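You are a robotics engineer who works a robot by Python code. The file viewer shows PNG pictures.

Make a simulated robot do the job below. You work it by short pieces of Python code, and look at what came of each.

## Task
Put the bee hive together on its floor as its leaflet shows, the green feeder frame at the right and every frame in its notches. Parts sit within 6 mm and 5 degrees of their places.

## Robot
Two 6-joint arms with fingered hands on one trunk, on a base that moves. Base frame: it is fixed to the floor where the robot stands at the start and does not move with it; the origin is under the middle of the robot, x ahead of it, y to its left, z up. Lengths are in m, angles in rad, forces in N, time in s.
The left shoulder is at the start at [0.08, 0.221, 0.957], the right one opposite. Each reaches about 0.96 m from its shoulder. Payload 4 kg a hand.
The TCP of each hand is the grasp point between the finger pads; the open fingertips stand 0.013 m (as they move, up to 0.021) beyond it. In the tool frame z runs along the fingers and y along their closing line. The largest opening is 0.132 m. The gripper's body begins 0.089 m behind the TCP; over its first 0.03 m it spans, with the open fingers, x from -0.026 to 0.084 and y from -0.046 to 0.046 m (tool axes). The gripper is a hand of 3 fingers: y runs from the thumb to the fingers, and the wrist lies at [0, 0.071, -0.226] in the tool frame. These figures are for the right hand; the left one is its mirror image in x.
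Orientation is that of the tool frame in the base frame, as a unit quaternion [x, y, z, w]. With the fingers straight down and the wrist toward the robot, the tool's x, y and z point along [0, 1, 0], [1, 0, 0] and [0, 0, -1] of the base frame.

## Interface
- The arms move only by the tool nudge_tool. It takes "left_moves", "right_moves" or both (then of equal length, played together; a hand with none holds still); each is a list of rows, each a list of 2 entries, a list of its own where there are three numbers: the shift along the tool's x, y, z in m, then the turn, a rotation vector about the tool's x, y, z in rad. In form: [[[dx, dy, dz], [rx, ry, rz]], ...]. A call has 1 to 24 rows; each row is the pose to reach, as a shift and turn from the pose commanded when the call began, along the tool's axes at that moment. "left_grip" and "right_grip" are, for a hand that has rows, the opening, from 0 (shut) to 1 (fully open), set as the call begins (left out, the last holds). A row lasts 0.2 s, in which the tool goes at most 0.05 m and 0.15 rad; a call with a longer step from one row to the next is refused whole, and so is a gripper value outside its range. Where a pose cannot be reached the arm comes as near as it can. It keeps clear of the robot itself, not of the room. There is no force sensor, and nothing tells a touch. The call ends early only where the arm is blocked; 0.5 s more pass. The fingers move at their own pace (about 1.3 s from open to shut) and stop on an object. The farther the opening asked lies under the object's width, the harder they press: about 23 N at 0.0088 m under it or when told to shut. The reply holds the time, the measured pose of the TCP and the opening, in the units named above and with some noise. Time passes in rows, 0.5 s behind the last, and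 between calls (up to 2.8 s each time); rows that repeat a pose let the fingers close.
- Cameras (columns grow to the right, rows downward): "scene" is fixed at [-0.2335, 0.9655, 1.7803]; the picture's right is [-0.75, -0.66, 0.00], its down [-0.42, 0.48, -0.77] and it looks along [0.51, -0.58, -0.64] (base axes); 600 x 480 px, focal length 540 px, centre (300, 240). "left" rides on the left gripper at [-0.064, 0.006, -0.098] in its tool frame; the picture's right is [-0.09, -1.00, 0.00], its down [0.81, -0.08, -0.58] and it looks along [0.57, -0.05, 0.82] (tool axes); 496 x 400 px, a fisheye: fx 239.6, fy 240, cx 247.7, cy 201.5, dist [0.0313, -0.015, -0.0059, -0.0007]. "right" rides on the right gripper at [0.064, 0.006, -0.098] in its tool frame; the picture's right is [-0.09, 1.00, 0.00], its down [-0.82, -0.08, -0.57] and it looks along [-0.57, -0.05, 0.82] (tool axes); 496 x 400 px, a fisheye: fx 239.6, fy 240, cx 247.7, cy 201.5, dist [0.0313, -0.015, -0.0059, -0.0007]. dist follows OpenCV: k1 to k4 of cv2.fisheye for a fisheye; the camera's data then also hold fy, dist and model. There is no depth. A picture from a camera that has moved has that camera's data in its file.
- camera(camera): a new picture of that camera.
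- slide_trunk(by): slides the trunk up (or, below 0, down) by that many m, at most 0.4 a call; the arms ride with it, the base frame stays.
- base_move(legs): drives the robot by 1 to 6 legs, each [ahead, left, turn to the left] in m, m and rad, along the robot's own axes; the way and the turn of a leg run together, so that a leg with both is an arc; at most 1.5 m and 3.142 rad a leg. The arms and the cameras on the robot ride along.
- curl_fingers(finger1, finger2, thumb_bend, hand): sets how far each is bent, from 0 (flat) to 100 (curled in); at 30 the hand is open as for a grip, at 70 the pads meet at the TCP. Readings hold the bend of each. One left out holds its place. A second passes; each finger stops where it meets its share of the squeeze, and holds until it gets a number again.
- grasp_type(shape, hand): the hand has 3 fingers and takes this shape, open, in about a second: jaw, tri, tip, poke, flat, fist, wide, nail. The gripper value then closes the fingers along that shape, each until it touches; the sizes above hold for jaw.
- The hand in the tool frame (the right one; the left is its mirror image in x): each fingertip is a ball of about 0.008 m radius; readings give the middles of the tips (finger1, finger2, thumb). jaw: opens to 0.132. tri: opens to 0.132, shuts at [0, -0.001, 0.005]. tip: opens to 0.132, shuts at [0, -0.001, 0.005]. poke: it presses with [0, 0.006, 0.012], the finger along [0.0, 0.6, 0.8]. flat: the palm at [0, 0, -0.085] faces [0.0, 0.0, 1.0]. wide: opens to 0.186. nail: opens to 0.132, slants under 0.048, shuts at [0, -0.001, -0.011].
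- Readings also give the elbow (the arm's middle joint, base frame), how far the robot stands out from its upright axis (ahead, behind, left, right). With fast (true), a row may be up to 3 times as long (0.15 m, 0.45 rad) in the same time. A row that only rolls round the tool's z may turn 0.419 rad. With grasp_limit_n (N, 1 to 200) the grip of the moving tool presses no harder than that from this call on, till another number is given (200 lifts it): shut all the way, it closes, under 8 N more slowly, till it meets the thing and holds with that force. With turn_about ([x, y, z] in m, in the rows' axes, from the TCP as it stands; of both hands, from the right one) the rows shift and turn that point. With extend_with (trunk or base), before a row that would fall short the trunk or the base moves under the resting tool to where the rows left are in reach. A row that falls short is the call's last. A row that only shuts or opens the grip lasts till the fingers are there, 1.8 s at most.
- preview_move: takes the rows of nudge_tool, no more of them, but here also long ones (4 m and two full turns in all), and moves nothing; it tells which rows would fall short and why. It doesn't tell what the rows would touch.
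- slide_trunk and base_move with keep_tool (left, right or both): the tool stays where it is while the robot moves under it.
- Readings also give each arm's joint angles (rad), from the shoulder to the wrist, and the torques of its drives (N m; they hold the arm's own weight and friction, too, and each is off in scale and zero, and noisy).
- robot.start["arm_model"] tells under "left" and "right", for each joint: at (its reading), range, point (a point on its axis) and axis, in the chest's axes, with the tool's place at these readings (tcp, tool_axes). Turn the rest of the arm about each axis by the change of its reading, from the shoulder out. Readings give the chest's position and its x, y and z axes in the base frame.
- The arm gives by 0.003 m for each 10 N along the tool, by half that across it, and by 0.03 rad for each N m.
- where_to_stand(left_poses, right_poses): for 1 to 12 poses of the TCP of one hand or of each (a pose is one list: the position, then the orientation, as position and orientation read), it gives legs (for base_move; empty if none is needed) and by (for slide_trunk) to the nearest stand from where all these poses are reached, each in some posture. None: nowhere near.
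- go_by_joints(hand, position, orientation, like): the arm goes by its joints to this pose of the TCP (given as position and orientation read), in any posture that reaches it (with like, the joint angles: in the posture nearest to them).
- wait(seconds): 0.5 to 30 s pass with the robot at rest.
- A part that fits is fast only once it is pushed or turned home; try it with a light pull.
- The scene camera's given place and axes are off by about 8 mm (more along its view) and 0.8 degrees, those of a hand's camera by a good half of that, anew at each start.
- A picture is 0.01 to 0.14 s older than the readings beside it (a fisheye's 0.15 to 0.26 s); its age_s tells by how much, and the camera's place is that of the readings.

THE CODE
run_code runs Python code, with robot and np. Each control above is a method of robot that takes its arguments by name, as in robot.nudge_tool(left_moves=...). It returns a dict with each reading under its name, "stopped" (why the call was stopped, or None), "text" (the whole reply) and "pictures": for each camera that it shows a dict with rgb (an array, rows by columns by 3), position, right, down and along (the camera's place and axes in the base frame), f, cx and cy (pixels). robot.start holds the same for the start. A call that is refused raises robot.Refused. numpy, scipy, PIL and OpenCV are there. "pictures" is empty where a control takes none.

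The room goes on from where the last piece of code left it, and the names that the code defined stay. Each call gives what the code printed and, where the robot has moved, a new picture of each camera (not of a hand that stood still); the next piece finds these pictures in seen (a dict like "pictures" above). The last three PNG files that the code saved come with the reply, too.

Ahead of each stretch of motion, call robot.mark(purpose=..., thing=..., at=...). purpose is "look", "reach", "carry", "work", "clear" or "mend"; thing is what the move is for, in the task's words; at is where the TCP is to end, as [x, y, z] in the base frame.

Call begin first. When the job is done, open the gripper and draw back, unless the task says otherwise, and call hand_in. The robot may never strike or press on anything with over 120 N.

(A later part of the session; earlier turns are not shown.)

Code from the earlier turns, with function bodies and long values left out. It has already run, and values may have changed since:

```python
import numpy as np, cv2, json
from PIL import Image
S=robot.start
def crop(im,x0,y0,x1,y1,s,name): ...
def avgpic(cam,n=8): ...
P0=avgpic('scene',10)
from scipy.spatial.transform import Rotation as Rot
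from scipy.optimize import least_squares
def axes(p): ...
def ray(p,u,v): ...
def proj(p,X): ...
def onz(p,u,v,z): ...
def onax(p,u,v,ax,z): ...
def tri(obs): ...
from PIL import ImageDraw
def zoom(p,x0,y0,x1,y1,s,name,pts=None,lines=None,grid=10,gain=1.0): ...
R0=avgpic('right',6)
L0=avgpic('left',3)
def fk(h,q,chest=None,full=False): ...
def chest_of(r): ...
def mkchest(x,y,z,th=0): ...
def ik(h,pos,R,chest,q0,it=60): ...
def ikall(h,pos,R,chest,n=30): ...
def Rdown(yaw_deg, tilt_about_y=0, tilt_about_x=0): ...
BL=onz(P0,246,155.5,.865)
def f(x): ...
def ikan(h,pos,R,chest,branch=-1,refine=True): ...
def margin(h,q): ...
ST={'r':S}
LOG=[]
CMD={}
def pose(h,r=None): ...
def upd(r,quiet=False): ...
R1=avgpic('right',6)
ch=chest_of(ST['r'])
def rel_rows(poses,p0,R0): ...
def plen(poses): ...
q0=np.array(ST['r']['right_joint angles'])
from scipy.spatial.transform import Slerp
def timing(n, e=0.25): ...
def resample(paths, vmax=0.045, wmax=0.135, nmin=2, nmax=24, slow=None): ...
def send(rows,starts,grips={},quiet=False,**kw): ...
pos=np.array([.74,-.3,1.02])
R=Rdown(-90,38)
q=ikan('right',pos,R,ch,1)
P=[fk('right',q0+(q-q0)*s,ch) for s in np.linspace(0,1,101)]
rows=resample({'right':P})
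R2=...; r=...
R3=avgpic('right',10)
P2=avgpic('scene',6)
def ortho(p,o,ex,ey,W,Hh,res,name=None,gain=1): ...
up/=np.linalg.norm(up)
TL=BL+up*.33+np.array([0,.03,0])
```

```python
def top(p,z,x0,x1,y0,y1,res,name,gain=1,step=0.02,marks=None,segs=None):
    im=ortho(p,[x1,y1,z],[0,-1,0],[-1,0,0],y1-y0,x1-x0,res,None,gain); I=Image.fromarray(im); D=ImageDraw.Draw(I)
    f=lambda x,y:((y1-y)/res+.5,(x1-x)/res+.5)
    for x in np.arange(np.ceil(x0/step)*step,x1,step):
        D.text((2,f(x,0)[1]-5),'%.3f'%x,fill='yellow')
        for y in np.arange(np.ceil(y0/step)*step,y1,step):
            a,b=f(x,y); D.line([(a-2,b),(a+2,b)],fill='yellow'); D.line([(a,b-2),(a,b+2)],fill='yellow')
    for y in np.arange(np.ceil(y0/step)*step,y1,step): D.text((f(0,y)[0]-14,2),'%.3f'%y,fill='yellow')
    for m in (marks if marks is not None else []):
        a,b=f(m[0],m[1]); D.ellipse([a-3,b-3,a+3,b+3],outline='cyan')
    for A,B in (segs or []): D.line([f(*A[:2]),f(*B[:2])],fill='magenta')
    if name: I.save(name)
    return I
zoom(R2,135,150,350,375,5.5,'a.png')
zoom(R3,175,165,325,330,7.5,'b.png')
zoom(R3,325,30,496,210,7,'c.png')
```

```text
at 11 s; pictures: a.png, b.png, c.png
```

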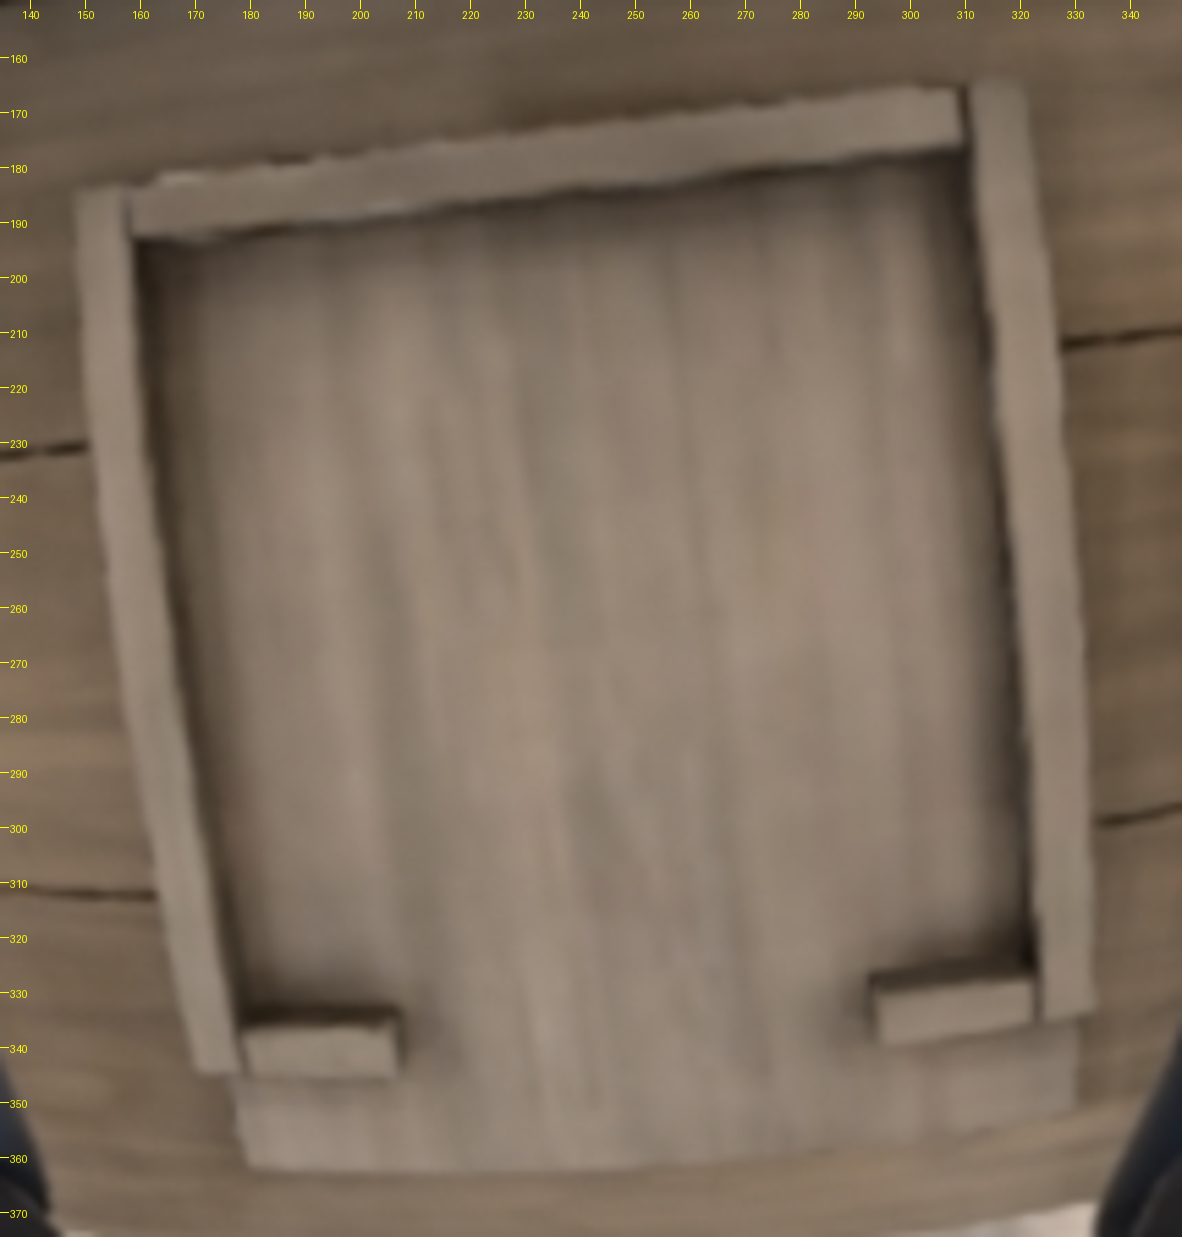

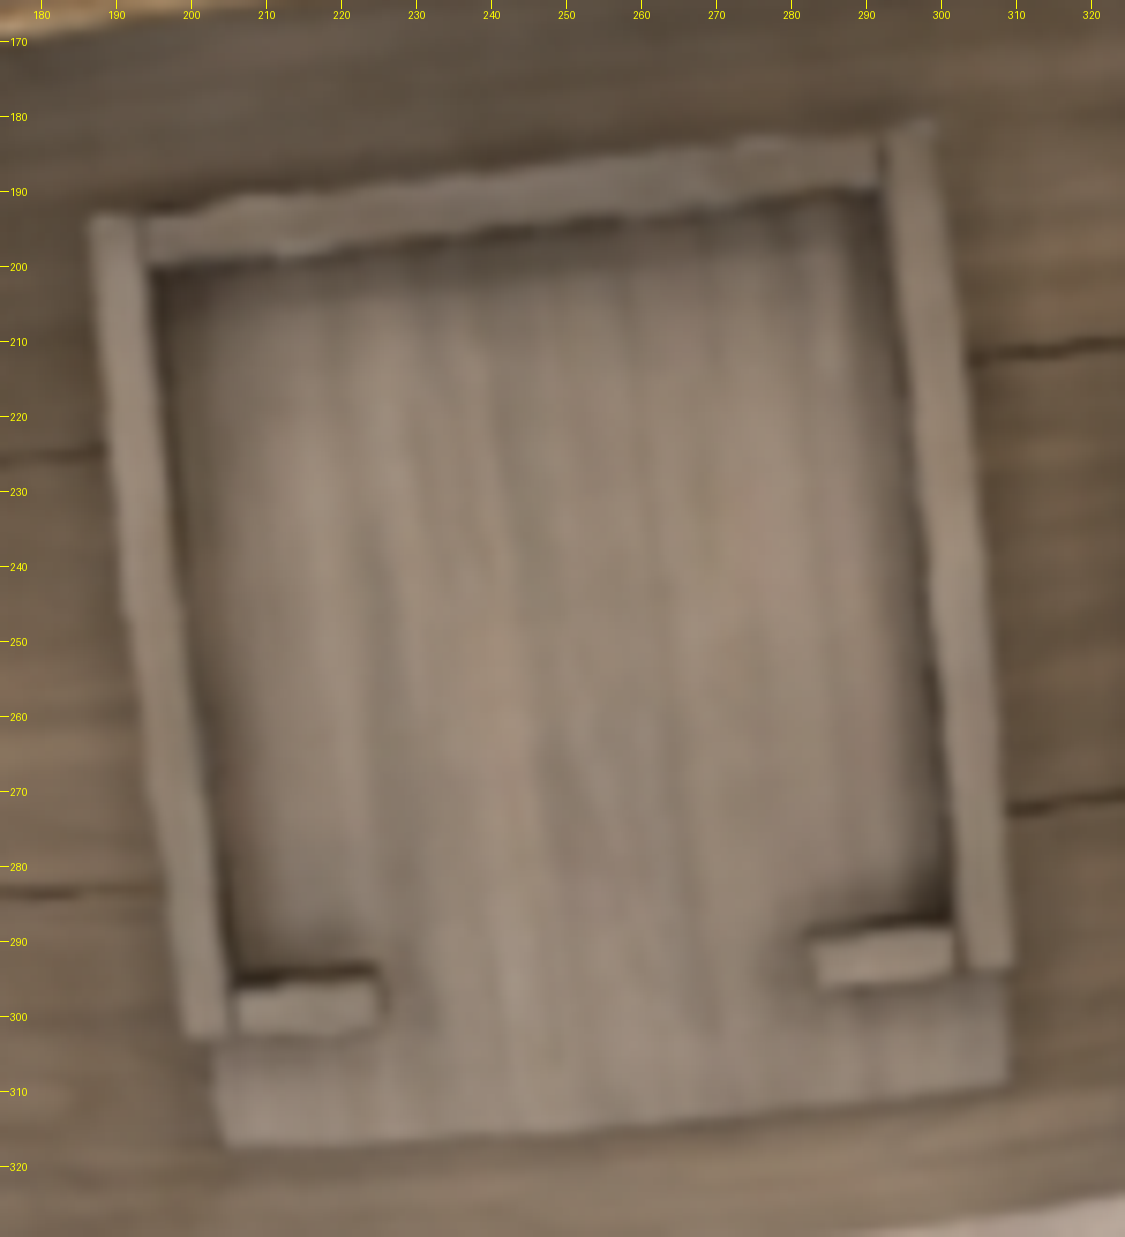

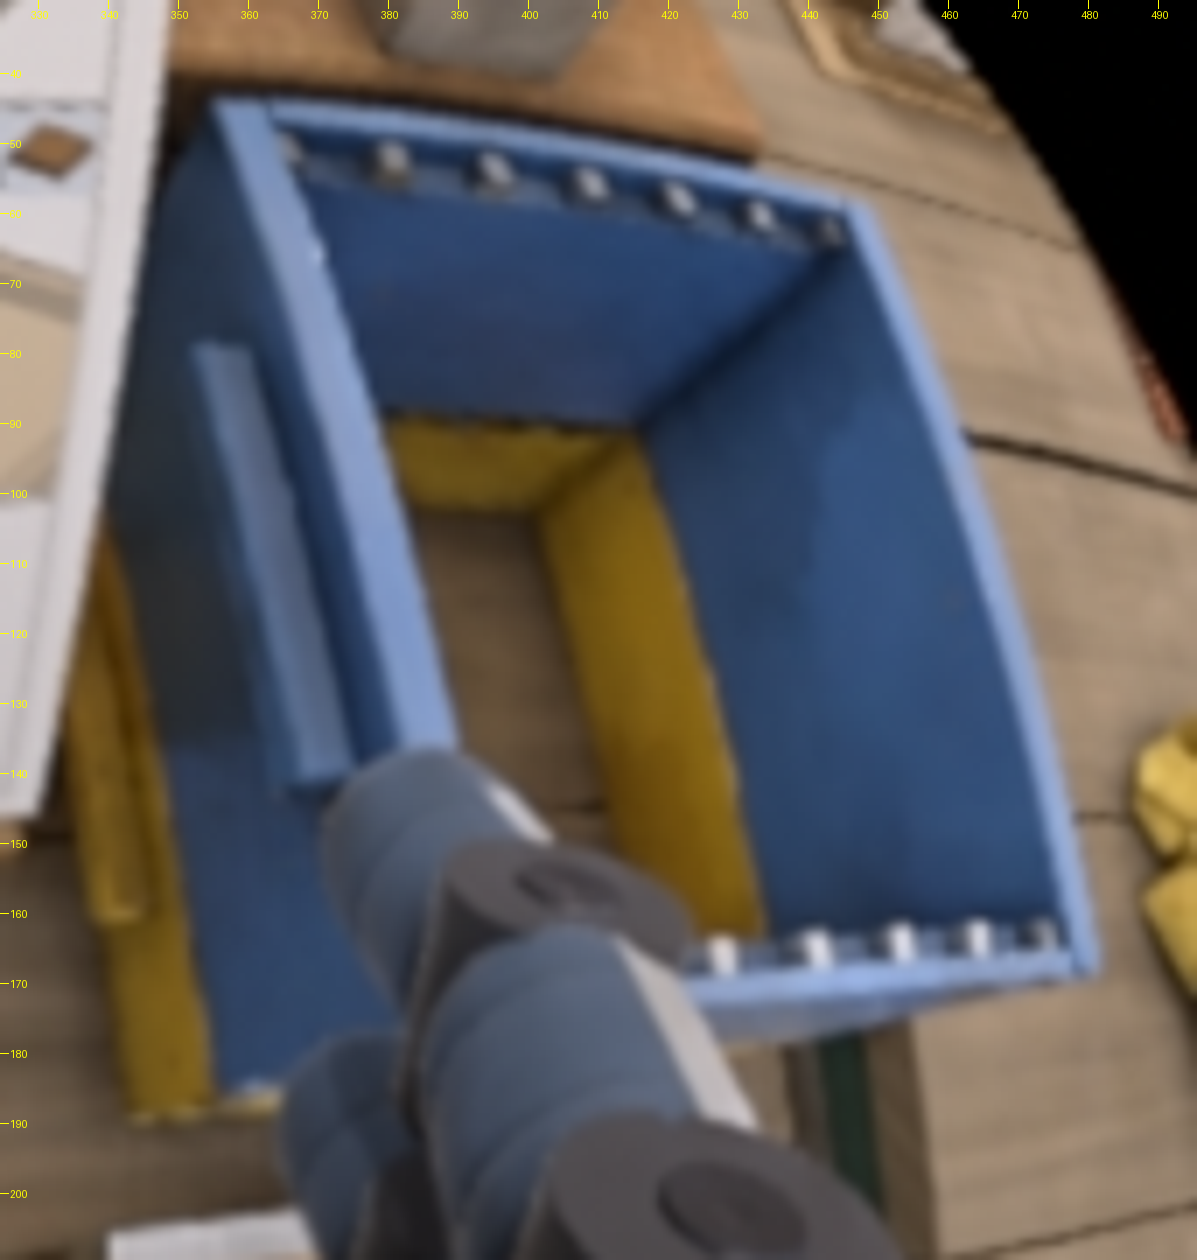

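```python
def zz(x0,y0,s): return lambda a,b:(x0+a/s-.5,y0+b/s-.5)
PIC={'P':P2,'R0':R0,'R1':R1,'R2':R2,'R3':R3}
CAMOF=lambda n:{'P':'scene','R':'right','L':'left'}[n[0]]
OBS=[]
def add(pic,f,sig=0.5,**k):
    for n,(a,b) in k.items(): OBS.append((pic,n,*f(a,b),sig))
add('R2',zz(135,150,5.5),fBL=(75,190),fBR=(1024,78),fFL=(196,1073),fFR=(1097,1011),fiBL=(133,236),fiBR=(968,146),sLF=(399,1077),sLB=(399,1023),sRF=(880,1045),sRB=(872,990),lFL=(250,1166),lFR=(1077,1106))
add('R3',zz(175,165,7.5),fBL=(87,215),fBR=(935,122),fFL=(186,1038),fFR=(1014,968),fiBL=(146,266),fiBR=(884,187),sLF=(379,1033),sLB=(378,980),sRF=(818,990),sRB=(811,940),lFL=(224,1148),lFR=(1010,1081))
add('P',zz(270,100,6),0.7,fBL=(68,530),fBR=(348,340),fFR=(728,489),fFL=(465,712),sLF=(527,662),sRF=(667,545),lFL=(535,778),fiBL=(103,528),fiBR=(350,360))
add('R0',zz(248,0,5),0.8,lFL=(675,270))
add('R3',zz(325,30,7),bBL=(212,98),bBR=(864,202),bFR=(1102,975),y0FL=(130,1120),b0FL=(217,1100))
add('P',zz(270,60,6),0.7,bFL=(530,232),bFR=(756,97),bBR=(415,2),b0FL=(505,470),y0FL=(499,594))
add('R2',zz(0,0,2.4),1.0,bFL=(1157,360))
add('R0',zz(248,200,5),1.0,bFL=(1210,500),b0FL=(1065,240),bFR=(990,722))
CAL={c:np.zeros(6) for c in ('scene','right','left')}
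def cor(p,cam,x=None,extra=None):
    x=CAL[cam] if x is None else x
    R=axes(p); q=dict(p); q['position']=np.array(p['position'])+R@x[:3]; R=R@Rot.from_rotvec(x[3:]).as_matrix()
    if extra is not None:
        q['position']=q['position']+extra[:3]; R=Rot.from_rotvec(extra[3:]).as_matrix()@R
    q['right'],q['down'],q['along']=R.T; return q
def toolcam(h):
    # nominal camera in the tool frame, from the start readings
    p,R=pose(h,S); c=S['pictures'][h]; q=dict(c); q['position']=R.T@(c['position']-p); q['right'],q['down'],q['along']=(R.T@axes(c)).T; return q
for h in ('right','left'):
    t=toolcam(h); print(h,t['position'],t['right'],t['down'],t['along'],proj(t,np.array(S[h+'_fingertips'])))
tr=toolcam('right'); tr['rgb']=R3['rgb']; tl=toolcam('left'); tl['rgb']=L0['rgb']
def tipview(t,h,name,tips=None):
    tips=np.array(S[h+'_fingertips'] if tips is None else tips); ims=[]
    for X in tips:
        u,v=proj(t,X); x0,y0=int(u)-30,int(v)-30
        d=X-t['position']; e1=np.cross(d,[1,0,0]); e1/=np.linalg.norm(e1); e2=np.cross(d,e1); e2/=np.linalg.norm(e2)
        c=[X+0.008*(e1*np.cos(a)+e2*np.sin(a)) for a in np.linspace(0,6.283,25)]
        zoom(t,x0,y0,x0+60,y0+60,7,'tmp.png',lines=list(zip(c[:-1],c[1:])),pts=[X],gain=1.3); ims.append(np.array(Image.open('tmp.png')))
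    return np.hstack(ims)
Image.fromarray(np.vstack([tipview(tr,'right',0),tipview(tl,'left',0)])).save('a.png')
import os; os.remove('tmp.png')
```

```text
right [ 0.0652  0.0055 -0.0978] [-0.0938  0.9956 -0.0019] [-0.8134 -0.0778 -0.5764] [-0.574  -0.0525  0.8171] [[388.4273 159.9916]
 [378.2494 199.2773]
 [118.8803 202.4428]]
left [-0.062   0.0063 -0.0977] [-0.0932 -0.9956 -0.0017] [ 0.8134 -0.0751 -0.5768] [ 0.5742 -0.0551  0.8169] [[106.9743 156.8237]
 [115.799  192.9053]
 [379.8051 198.4889]]
at 11 s; pictures: a.png
```

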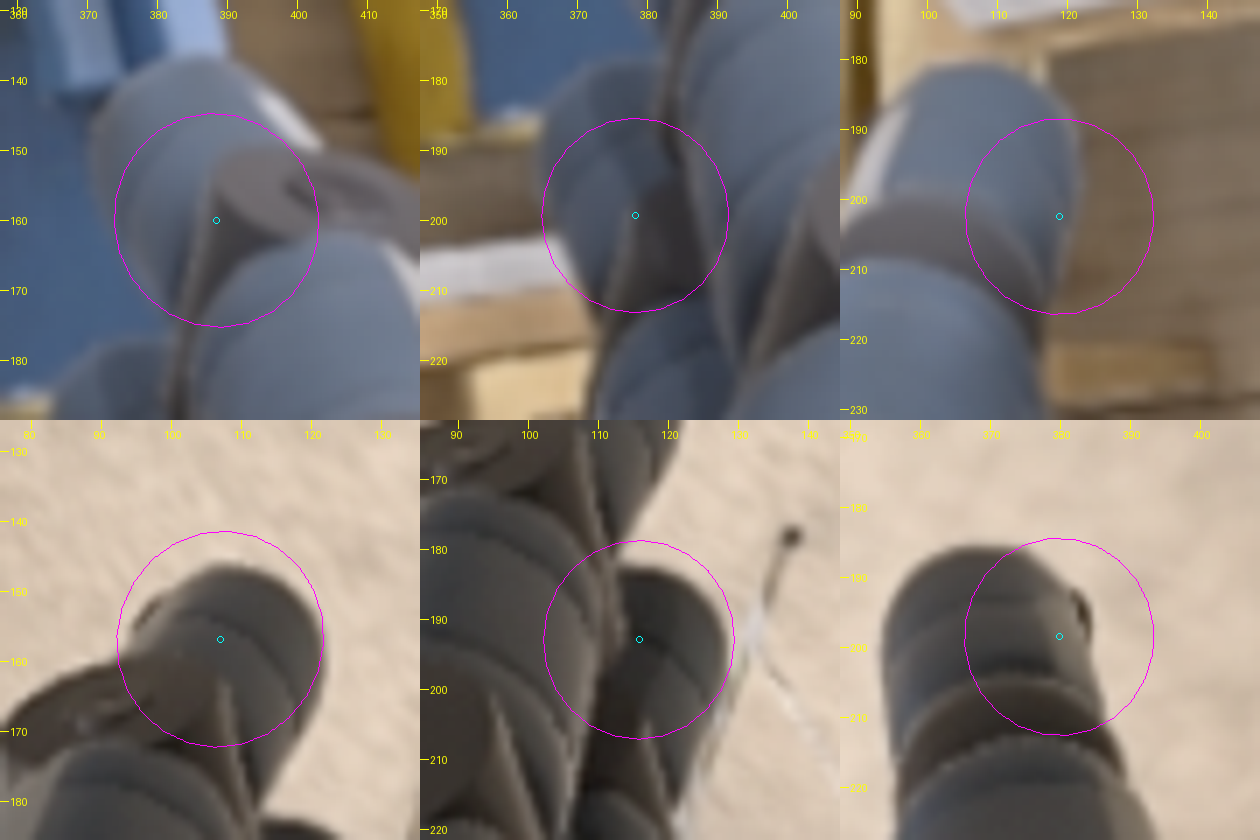

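```python
for r in [S]+LOG:
    for h in ('right','left'):
        if h in r['pictures']:
            p,R=pose(h,r); c=r['pictures'][h]; print(h,R.T@(c['position']-p),R.T@c['along'])
for r,c in [(LOG[0],R1),(LOG[1],R2),(LOG[2],R3)]:
    p,R=pose('right',r); print(R.T@(c['position']-p),R.T@c['along'],R.T@c['right'])
TC={h:toolcam(h) for h in ('left','right')}
TC['right']['position']=np.array([.064,.006,-.098]); TC['left']['position']=np.array([-.064,.006,-.098])
TIPOBS=[('right',[.012,.074,.005],385.5,152),('right',[-.012,.074,.005],378,191.3),('right',[0,-.075,.004],108.3,194.3),
        ('left',[-.012,.074,.005],107.3,161.3),('left',[.012,.074,.005],115,196.3),('left',[0,-.075,.004],368,199.5)]
PTS={}; EXT={}; CONS=[]
def BA(verbose=True,sp=0.0007,sr=0.001):
    names=sorted({o[1] for o in OBS if sum(k[1]==o[1] for k in OBS)>=2}); pics=sorted({o[0] for o in OBS if o[0][0]!='P'})
    for n in names:
        if n not in PTS: PTS[n]=tri([(cor(PIC[o[0]],CAMOF(o[0])),o[2],o[3]) for o in OBS if o[1]==n])[0]
    cams=['scene','right','left']; ob=[o for o in OBS if o[1] in names]
    by={}
    for o in ob: by.setdefault(o[0],[]).append(o)
    x0=np.r_[np.concatenate([CAL[c] for c in cams]),np.concatenate([EXT.get(p,np.zeros(6)) for p in pics]),np.concatenate([PTS[n] for n in names])]
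    def un(x):
        C={c:x[6*i:6*i+6] for i,c in enumerate(cams)}; E={p:x[18+6*i:24+6*i] for i,p in enumerate(pics)}; k=18+6*len(pics)
        return C,E,{n:x[k+3*i:k+3*i+3] for i,n in enumerate(names)}
    def res(x,det=False):
        C,E,X=un(x); out=[]; D={}
        for pn,oo in by.items():
            q=cor(PIC[pn],CAMOF(pn),C[CAMOF(pn)],E.get(pn)); e=proj(q,np.array([X[o[1]] for o in oo]))-np.array([o[2:4] for o in oo])
            out.append((e/np.array([o[4] for o in oo])[:,None]).ravel()); D[pn]={o[1]:w.round(1).tolist() for o,w in zip(oo,e)}
        for h,t,u,v in TIPOBS:
            e=proj(cor(TC[h],h,C[h]),np.array(t))-[u,v]; out.append(e/1.2); D.setdefault('tips',[]).append(e.round(1).tolist())
        out.append(C['scene']/np.array([.008,.008,.015,.012,.012,.012]))
        for h in ('left','right'): out.append(C[h]/np.array([.004,.004,.006,.007,.007,.007]))
        for p in pics: out.append(E[p]/np.array([sp]*3+[sr]*3))
        for fcn in CONS: out.append(np.atleast_1d(fcn(X)))
        return D if det else np.concatenate(out)
    s=least_squares(res,x0,loss='soft_l1',f_scale=2.0,x_scale=0.001)
    C,E,X=un(s.x); CAL.update(C); EXT.update(E); PTS.update(X)
    if verbose:
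        print('cost',s.cost,len(s.fun)); [print(c,CAL[c]) for c in cams]; [print(p,EXT[p]) for p in pics]
        for k,v in res(s.x,True).items():
            print(k,v if k=='tips' else {a:b for a,b in v.items() if np.hypot(*b)>1.0})
        for n in names: print(n,PTS[n])
rim=['fBL','fBR','fFL','fFR','fiBL','fiBR','sLF','sLB','sRF','sRB']
CONS.append(lambda X:(np.array([X[n][2] for n in rim])-np.mean([X[n][2] for n in rim]))/0.0003)
CONS.append(lambda X:np.array([X['lFL'][2]-X['lFR'][2],X['bBR'][2]-X['bFR'][2],X['bFL'][2]-X['bFR'][2]])/0.0003)
BA()
```

```text
right [ 0.0652  0.0055 -0.0978] [-0.574  -0.0525  0.8172]
left [-0.062   0.0063 -0.0977] [ 0.5741 -0.0552  0.8168]
[ 0.0632  0.0065 -0.0974] [-0.5752 -0.0532  0.8163] [-0.0938  0.9956 -0.0012]
[ 0.0643  0.0065 -0.0975] [-0.5728 -0.0552  0.8179] [-0.0917  0.9958  0.0029]
[ 0.0626  0.0086 -0.0973] [-0.5699 -0.0537  0.8199] [-0.0937  0.9957  0.0001]
cost 29.44015578711557 155
scene [ 0.0037 -0.0013 -0.0314  0.0045  0.0084 -0.0007]
right [ 0.0035  0.0027  0.0043 -0.0017 -0.0024 -0.0029]
left [ 0.0037  0.0002 -0.0051 -0.0004  0.0012  0.0019]
R0 [-0.0001  0.0001  0.0001 -0.0001 -0.0001 -0.    ]
R2 [-0.0002 -0.0004  0.0005 -0.0005  0.0001  0.    ]
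R3 [ 0.0003  0.0003 -0.0006  0.0006 -0.0002  0.    ]
R2 {'bFL': [1.4, 0.0]}
R3 {}
P {'fBL': [-1.3, 0.2]}
R0 {'bFL': [1.2, -1.5], 'b0FL': [1.3, 0.0], 'bFR': [-3.9, 3.2]}
tips [[0.3, -0.5], [-0.4, 0.1], [0.3, 0.8], [-0.2, -0.8], [0.3, 0.6], [0.1, 0.2]]
b0FL [ 0.7728 -0.5341  0.8093]
bBR [ 1.055  -0.7915  0.968 ]
bFL [ 0.7723 -0.539   0.968 ]
bFR [ 0.7834 -0.8027  0.968 ]
fBL [ 0.7867 -0.1319  0.7829]
fBR [ 0.7967 -0.4043  0.7828]
fFL [ 0.5133 -0.142   0.7829]
fFR [ 0.525  -0.4149  0.7829]
fiBL [ 0.771  -0.1504  0.7828]
fiBR [ 0.7784 -0.3864  0.7828]
lFL [ 0.4654 -0.1456  0.7646]
lFR [ 0.4782 -0.4156  0.7646]
sLB [ 0.535  -0.2095  0.7828]
sLF [ 0.516  -0.2074  0.7828]
sRB [ 0.5411 -0.3482  0.7828]
sRF [ 0.5227 -0.3499  0.7828]
y0FL [ 0.7742 -0.5332  0.7225]
at 11 s; pictures: none, as the robot has not moved
```

```python
def C_(n): return cor(PIC[n],CAMOF(n),None,EXT.get(n))
Pc=cor(P0,'scene'); ZT=0.722
f=zz(100,150,5)
for n,(a,b,z) in dict(redBL=(440,642,ZT+.018),redBR=(462,630,ZT+.018),redFL=(612,748,ZT+.018),redFR=(632,735,ZT+.018),red0=(612,773,ZT),rackleg1=(908,890,ZT),rackleg2=(1192,637,ZT),rackleg3=(570,690,ZT),yl1=(237,479,ZT),yl2=(510,652,ZT),brown=(362,492,ZT),
   tabl=(30,538,ZT),tabl2=(808,1062,ZT)).items(): print(n,onz(Pc,*f(a,b),z))
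X=onz(Pc,*f(908,890),ZT); print('rack top',onax(Pc,*f(903,693),0,X[0]))
for n,(a,b) in dict(f1=(925,640),f1b=(575,440),g=(985,592),gb=(632,402),f2=(1035,548),f5=(1180,425),f5b=(840,262),y1=(510,405),y1b=(217,243),y6=(772,226),y6b=(487,94)).items(): print(n,onz(Pc,*f(a,b),.875))
def spline(way,N=120,rad=0.04):
    # way: list of (p,R); polyline with rounded corners
    P=np.array([w[0] for w in way],float); Rs=Rot.from_matrix([w[1] for w in way])
    dp,dr=plen(way); L=np.maximum(np.maximum(dp,dr*0.3),1e-6); c=np.r_[0,np.cumsum(L)]
    sl=Slerp(c,Rs); lin=lambda s:np.array([np.interp(s,c,P[:,k]) for k in range(3)])
    rr=rad if np.ndim(rad) else [rad]*len(way)
    out=[]
    for s in np.linspace(0,c[-1],N):
        p=lin(s); R=sl(min(s,c[-1]))
        for i in range(1,len(way)-1):
            r=min(rr[i],L[i-1]*(0.5 if i>1 else 0.95),L[i]*(0.5 if i<len(way)-2 else 0.95))
            if r>0 and abs(s-c[i])<r:
                t=(s-c[i]+r)/(2*r); p=(1-t)**2*lin(c[i]-r)+2*t*(1-t)*P[i]+t*t*lin(c[i]+r)
                Ri=Rs[i]; a=(Ri.inv()*sl(c[i]-r)).as_rotvec(); b=(Ri.inv()*sl(min(c[i]+r,c[-1]))).as_rotvec(); R=Ri*Rot.from_rotvec((1-t)**2*a+t*t*b)
        out.append((p,R.as_matrix()))
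    return out
BRANCH={'left':-1,'right':1}
def check(h,P,ch=None,show=False):
    ch=ch or chest_of(ST['r']); ms=[]; el=[]; qs=[]
    for p,R in P:
        q=ikan(h,p,R,ch,BRANCH[h]); ms.append(margin(h,q)); qs.append(q)
        if q is not None: el.append(fk(h,q,ch,True)[2][3])
        if show: print('   ',p,None if q is None else q.round(2),None if q is None else el[-1].round(3))
    el=np.array(el); print(' check',h,'min margin %.2f at %d/%d'%(min(ms),np.argmin(ms),len(ms)),'lowest elbow',el[np.argmin(el[:,2])] if len(el) else None)
    return qs
P=spline([pose('left'),(np.array([.62,.45,1.0]),Rdown(-65,8)),(np.array([.645,.33,.95]),Rdown(-90))],rad=0.1)
check('left',P[::10],show=True);
```

```text
redBL [0.7189 0.3334 0.74  ]
redBR [0.7171 0.3186 0.74  ]
redFL [0.5829 0.3268 0.74  ]
redFR [0.582  0.3128 0.74  ]
red0 [0.583  0.3288 0.722 ]
rackleg1 [0.4029 0.285  0.722 ]
rackleg2 [0.4084 0.0325 0.722 ]
rackleg3 [0.6489 0.2999 0.722 ]
yl1 [0.9444 0.3088 0.722 ]
yl2 [0.6984 0.3014 0.722 ]
brown [0.876  0.2658 0.722 ]
tabl [0.9933 0.4252 0.722 ]
tabl2 [0.3649 0.4004 0.722 ]
rack top [0.4029 0.2851 0.8668]
f1 [0.4142 0.2562 0.875 ]
f1b [0.6636 0.2633 0.875 ]
g [0.4149 0.2096 0.875 ]
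gb [0.6647 0.2199 0.875 ]
f2 [0.4175 0.167  0.875 ]
f5 [0.4233 0.0366 0.875 ]
f5b [0.6699 0.0467 0.875 ]
y1 [0.7135 0.266  0.875 ]
y1b [0.9632 0.2768 0.875 ]
y6 [0.7265 0.0464 0.875 ]
y6b [0.9699 0.0601 0.875 ]
    [0.5309 0.6859 0.9467] [ 0.72  0.65  0.    1.34 -0.53 -2.01 -0.82] [0.275 0.389 1.063]
    [0.5413 0.6583 0.9529] [ 0.67  0.64  0.    1.39 -0.58 -2.03 -0.94] [0.28  0.377 1.058]
    [0.5517 0.6308 0.9592] [ 0.62  0.62  0.    1.43 -0.62 -2.04 -1.06] [0.284 0.365 1.055]
    [0.5621 0.6032 0.9654] [ 0.57  0.62  0.    1.47 -0.67 -2.04 -1.18] [0.29  0.354 1.054]
    [0.5725 0.5757 0.9716] [ 0.52  0.61  0.    1.49 -0.7  -2.04 -1.3 ] [0.296 0.342 1.053]
    [0.5829 0.5481 0.9778] [ 0.46  0.61  0.    1.51 -0.73 -2.04 -1.41] [0.302 0.331 1.053]
    [0.5933 0.5206 0.9841] [ 0.41  0.62  0.    1.52 -0.76 -2.03 -1.51] [0.309 0.32  1.054]
    [0.6035 0.4924 0.9886] [ 0.36  0.63  0.    1.53 -0.78 -2.02 -1.62] [0.316 0.308 1.056]
    [0.6131 0.4624 0.9889] [ 0.3   0.63  0.    1.53 -0.79 -2.01 -1.71] [0.32  0.295 1.056]
    [0.6221 0.4308 0.9848] [ 0.24  0.62  0.    1.52 -0.79 -1.99 -1.78] [0.323 0.281 1.055]
    [0.6305 0.3974 0.9763] [ 0.19  0.62  0.    1.5  -0.78 -1.96 -1.85] [0.325 0.266 1.054]
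    [0.6383 0.3623 0.9635] [ 0.12  0.61  0.    1.48 -0.77 -1.93 -1.9 ] [0.325 0.251 1.052]
 check left min margin -0.04 at 4/12 lowest elbow [0.325  0.2509 1.0519]
at 11 s; pictures: none, as the robot has not moved
```

```python
def go(grips={},rad=0.04,vmax=0.045,wmax=0.135,slow=None,hold=0,dry=False,quiet=False,nmin=2,kw={},**ways):
    starts={h:START(h) for h in ways}
    paths={h:(w if len(w)>50 else spline([starts[h]]+list(w),rad=rad)) for h,w in ways.items()}
    rows=resample(paths,vmax,wmax,nmin=nmin,slow=slow)
    for h in rows: rows[h]+= [rows[h][-1]]*hold
    n=len(next(iter(rows.values())))
    for h in rows:
        if dry or min(margin(h,ikan(h,p,R,chest_of(ST['r']),BRANCH[h])) for p,R in rows[h])<0.03: check(h,rows[h],show=(dry==2))
    if dry:
        print('rows',n, robot.preview_move(**{h+'_moves':rel_rows(rows[h][:24],*starts[h]) for h in rows})['text'].split('\n')[0]); return rows
    assert n<=24,n
    r=send(rows,starts,grips,quiet,**kw)
    for h in rows:
        CMD[h]=rows[h][-1]; p,R=pose(h); e=p-CMD[h][0]
        if not quiet: print('  rows',n,h,'err mm',(e*1000).round(1),'deg',np.degrees(Rot.from_matrix(R@CMD[h][1].T).as_rotvec()).round(2))
    return r
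def START(h): return CMD[h] if h in CMD else pose(h)
V=lambda *a:np.array(a,float)
way=[(V(.585,.52,.975),Rdown(-50,16)),(V(.60,.36,.96),Rdown(-90,8))]
go(left=way,rad=0.1,dry=True);
```

```text
check left min margin -0.01 at 2/14 lowest elbow [0.2722 0.2475 1.0139]
rows 14 every row is in reach
at 11 s; pictures: scene
```

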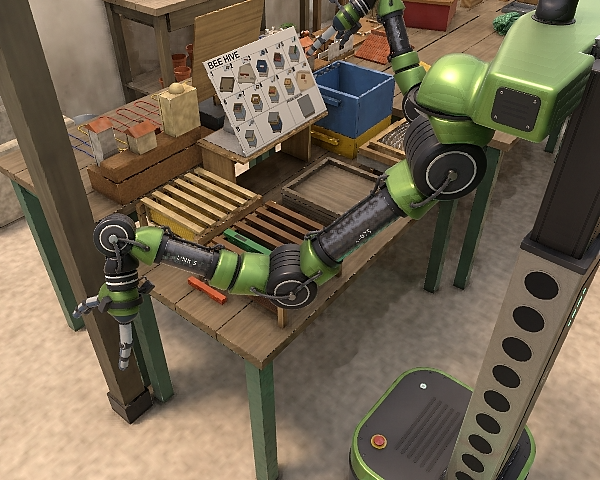

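```python
robot.mark(purpose='reach',thing='red entrance block',at=[.60,.36,.96])
go(left=way,rad=0.1,grips={'left':0.34})
def snap(name,n=6):
    PIC[name]=avgpic(CAMOF(name),n); PIC[name]['reading']=ST['r']; return PIC[name]
snap('L1'); zoom(PIC['L1'],0,0,496,400,2.6,'a.png',grid=20)
print(ST['r']['left_fingertips'])
```

```text
check left min margin -0.01 at 2/14 lowest elbow [0.2722 0.2475 1.0139]
t 14.8 stopped None base [-0.0017, -0.0018, -0.001] chest [0.004, -0.0007, 1.3359]
  left [0.5984 0.3583 0.9636] y [ 0.002 -1.    -0.006] z [ 0.144  0.006 -0.99 ] w 0.0452 q [ 0.14  0.43  0.    1.78 -0.72 -1.87 -2.  ]
  right [ 0.7408 -0.3006  1.2328] y [ 0.004 -1.     0.001] z [ 0.615  0.001 -0.789] w 0.132 q [ 0.28  0.93  0.    1.64 -2.21  1.94 -1.46]
  rows 14 left err mm [-1.6 -1.7  3.6] deg [ 0.34 -0.26  0.14]
[[-0.0121, 0.0298, 0.0047], [0.0127, 0.0295, 0.005], [-0.0008, -0.0312, 0.0032]]
at 15 s; pictures: scene, left, a.png
```

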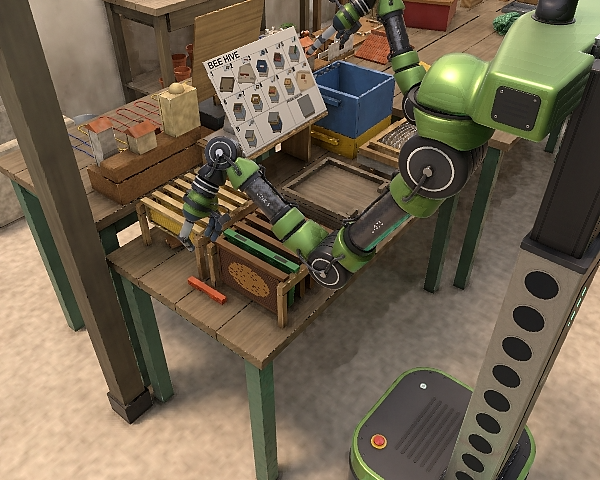

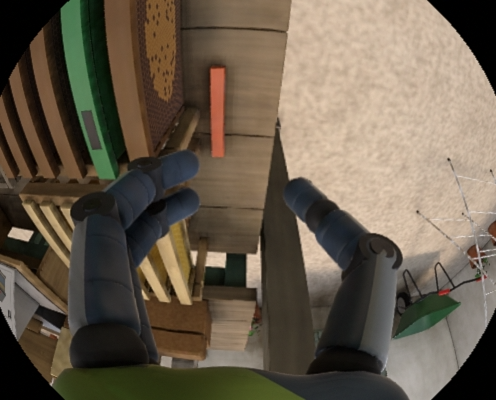

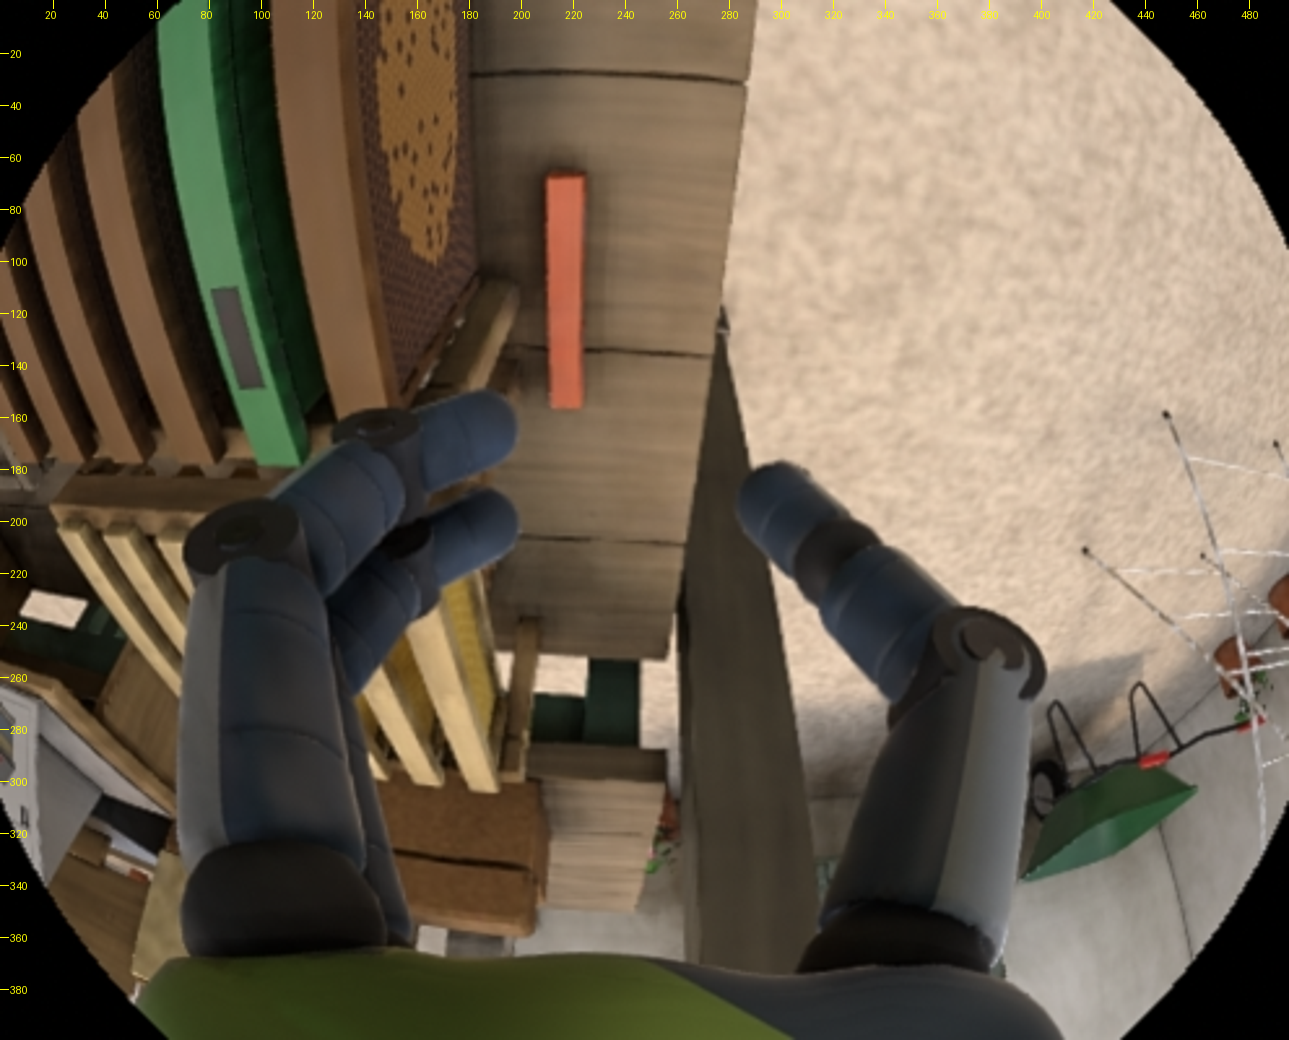

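```python
zoom(PIC['L1'],50,40,260,260,5.5,'a.png',gain=1.2)
zoom(PIC['L1'],130,170,410,330,4.6,'b.png',gain=1.3)
tc=cor(TC['left'],'left'); f=zz(0,0,2.6)
for n,(a,b) in dict(tip=(483,424),dip=(378,430),pip=(243,540),mcp=(285,900)).items(): print(n,onax(tc,*f(a,b),0,-.012 if n=='tip' else -.02))
for n,(a,b) in dict(tip=(775,497),dip=(838,560),pip=(985,650),mcp=(900,940)).items(): print(n,onax(tc,*f(a,b),0,0 if n=='tip' else -0.008))
```

```text
tip [-0.012   0.0291  0.0065]
dip [-0.02    0.0427 -0.0134]
pip [-0.02    0.0509 -0.0453]
mcp [-0.02    0.026  -0.0885]
tip [ 0.     -0.0315  0.007 ]
dip [-0.008  -0.0352 -0.0241]
pip [-0.008  -0.0548 -0.0443]
mcp [-0.008  -0.0281 -0.0856]
at 15 s; pictures: a.png, b.png
```

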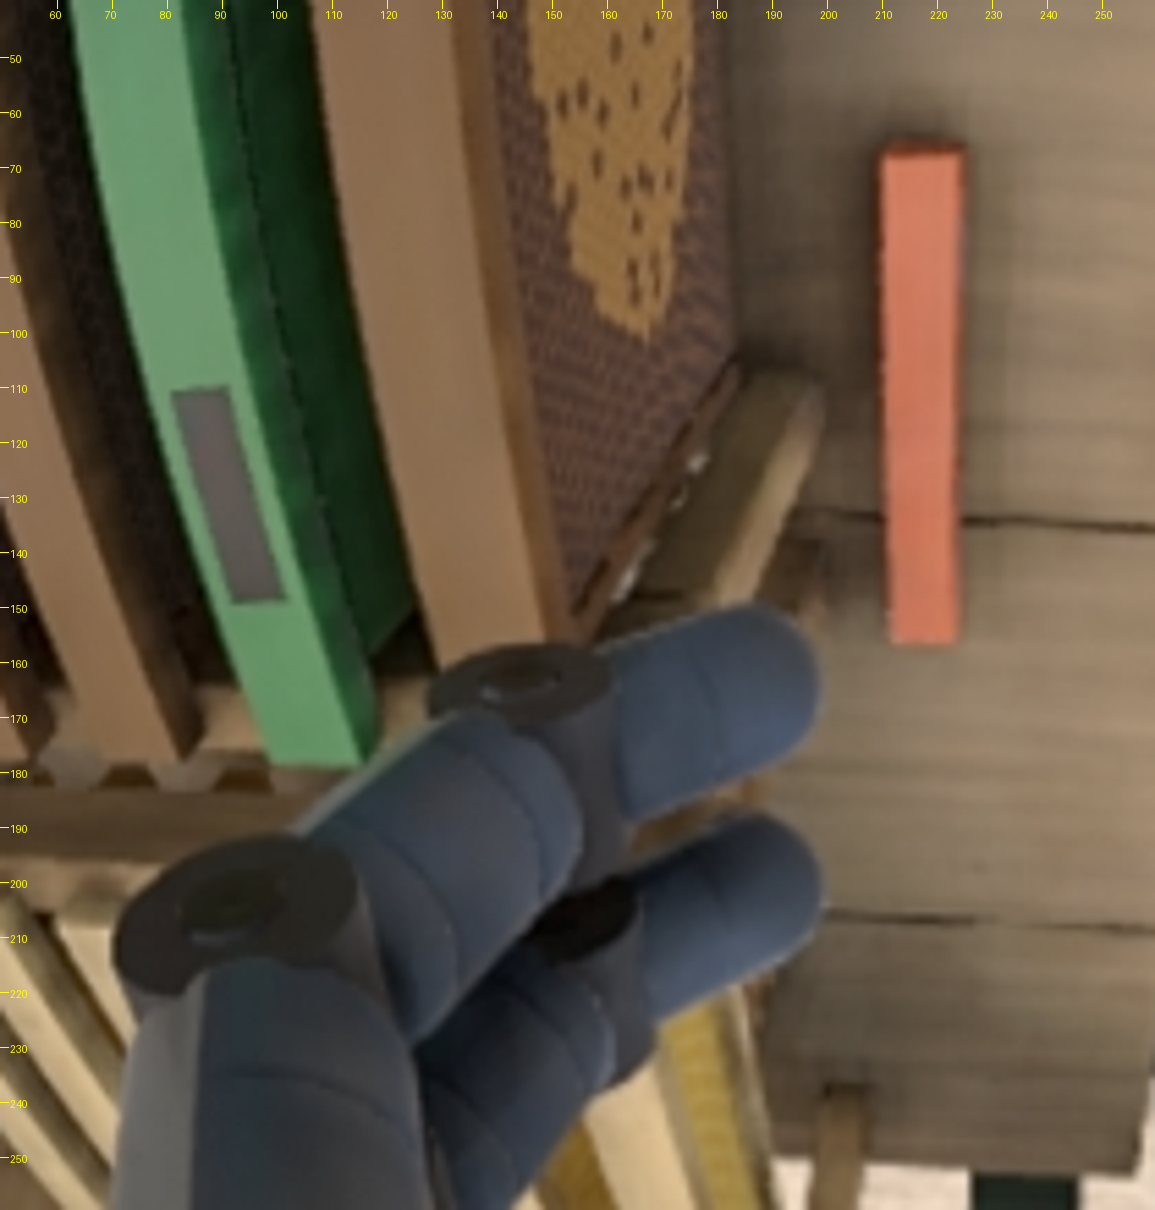

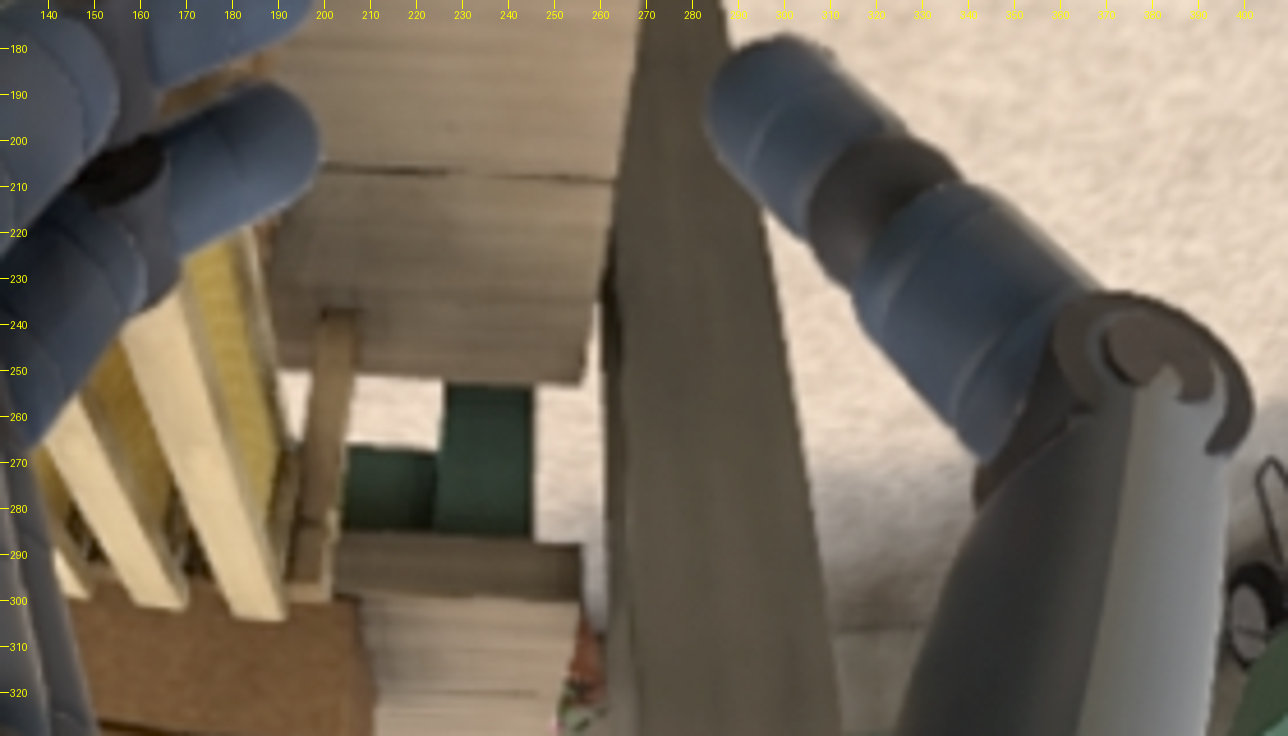

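```python
zoom(P0,175,215,305,320,10,'a.png',gain=1.1)
zoom(P0,100,160,230,290,9,'b.png',gain=1.1)
zoom(R3,20,120,160,360,5,'c.png',gain=1.1)
```

```text
at 15 s; pictures: a.png, b.png, c.png
```

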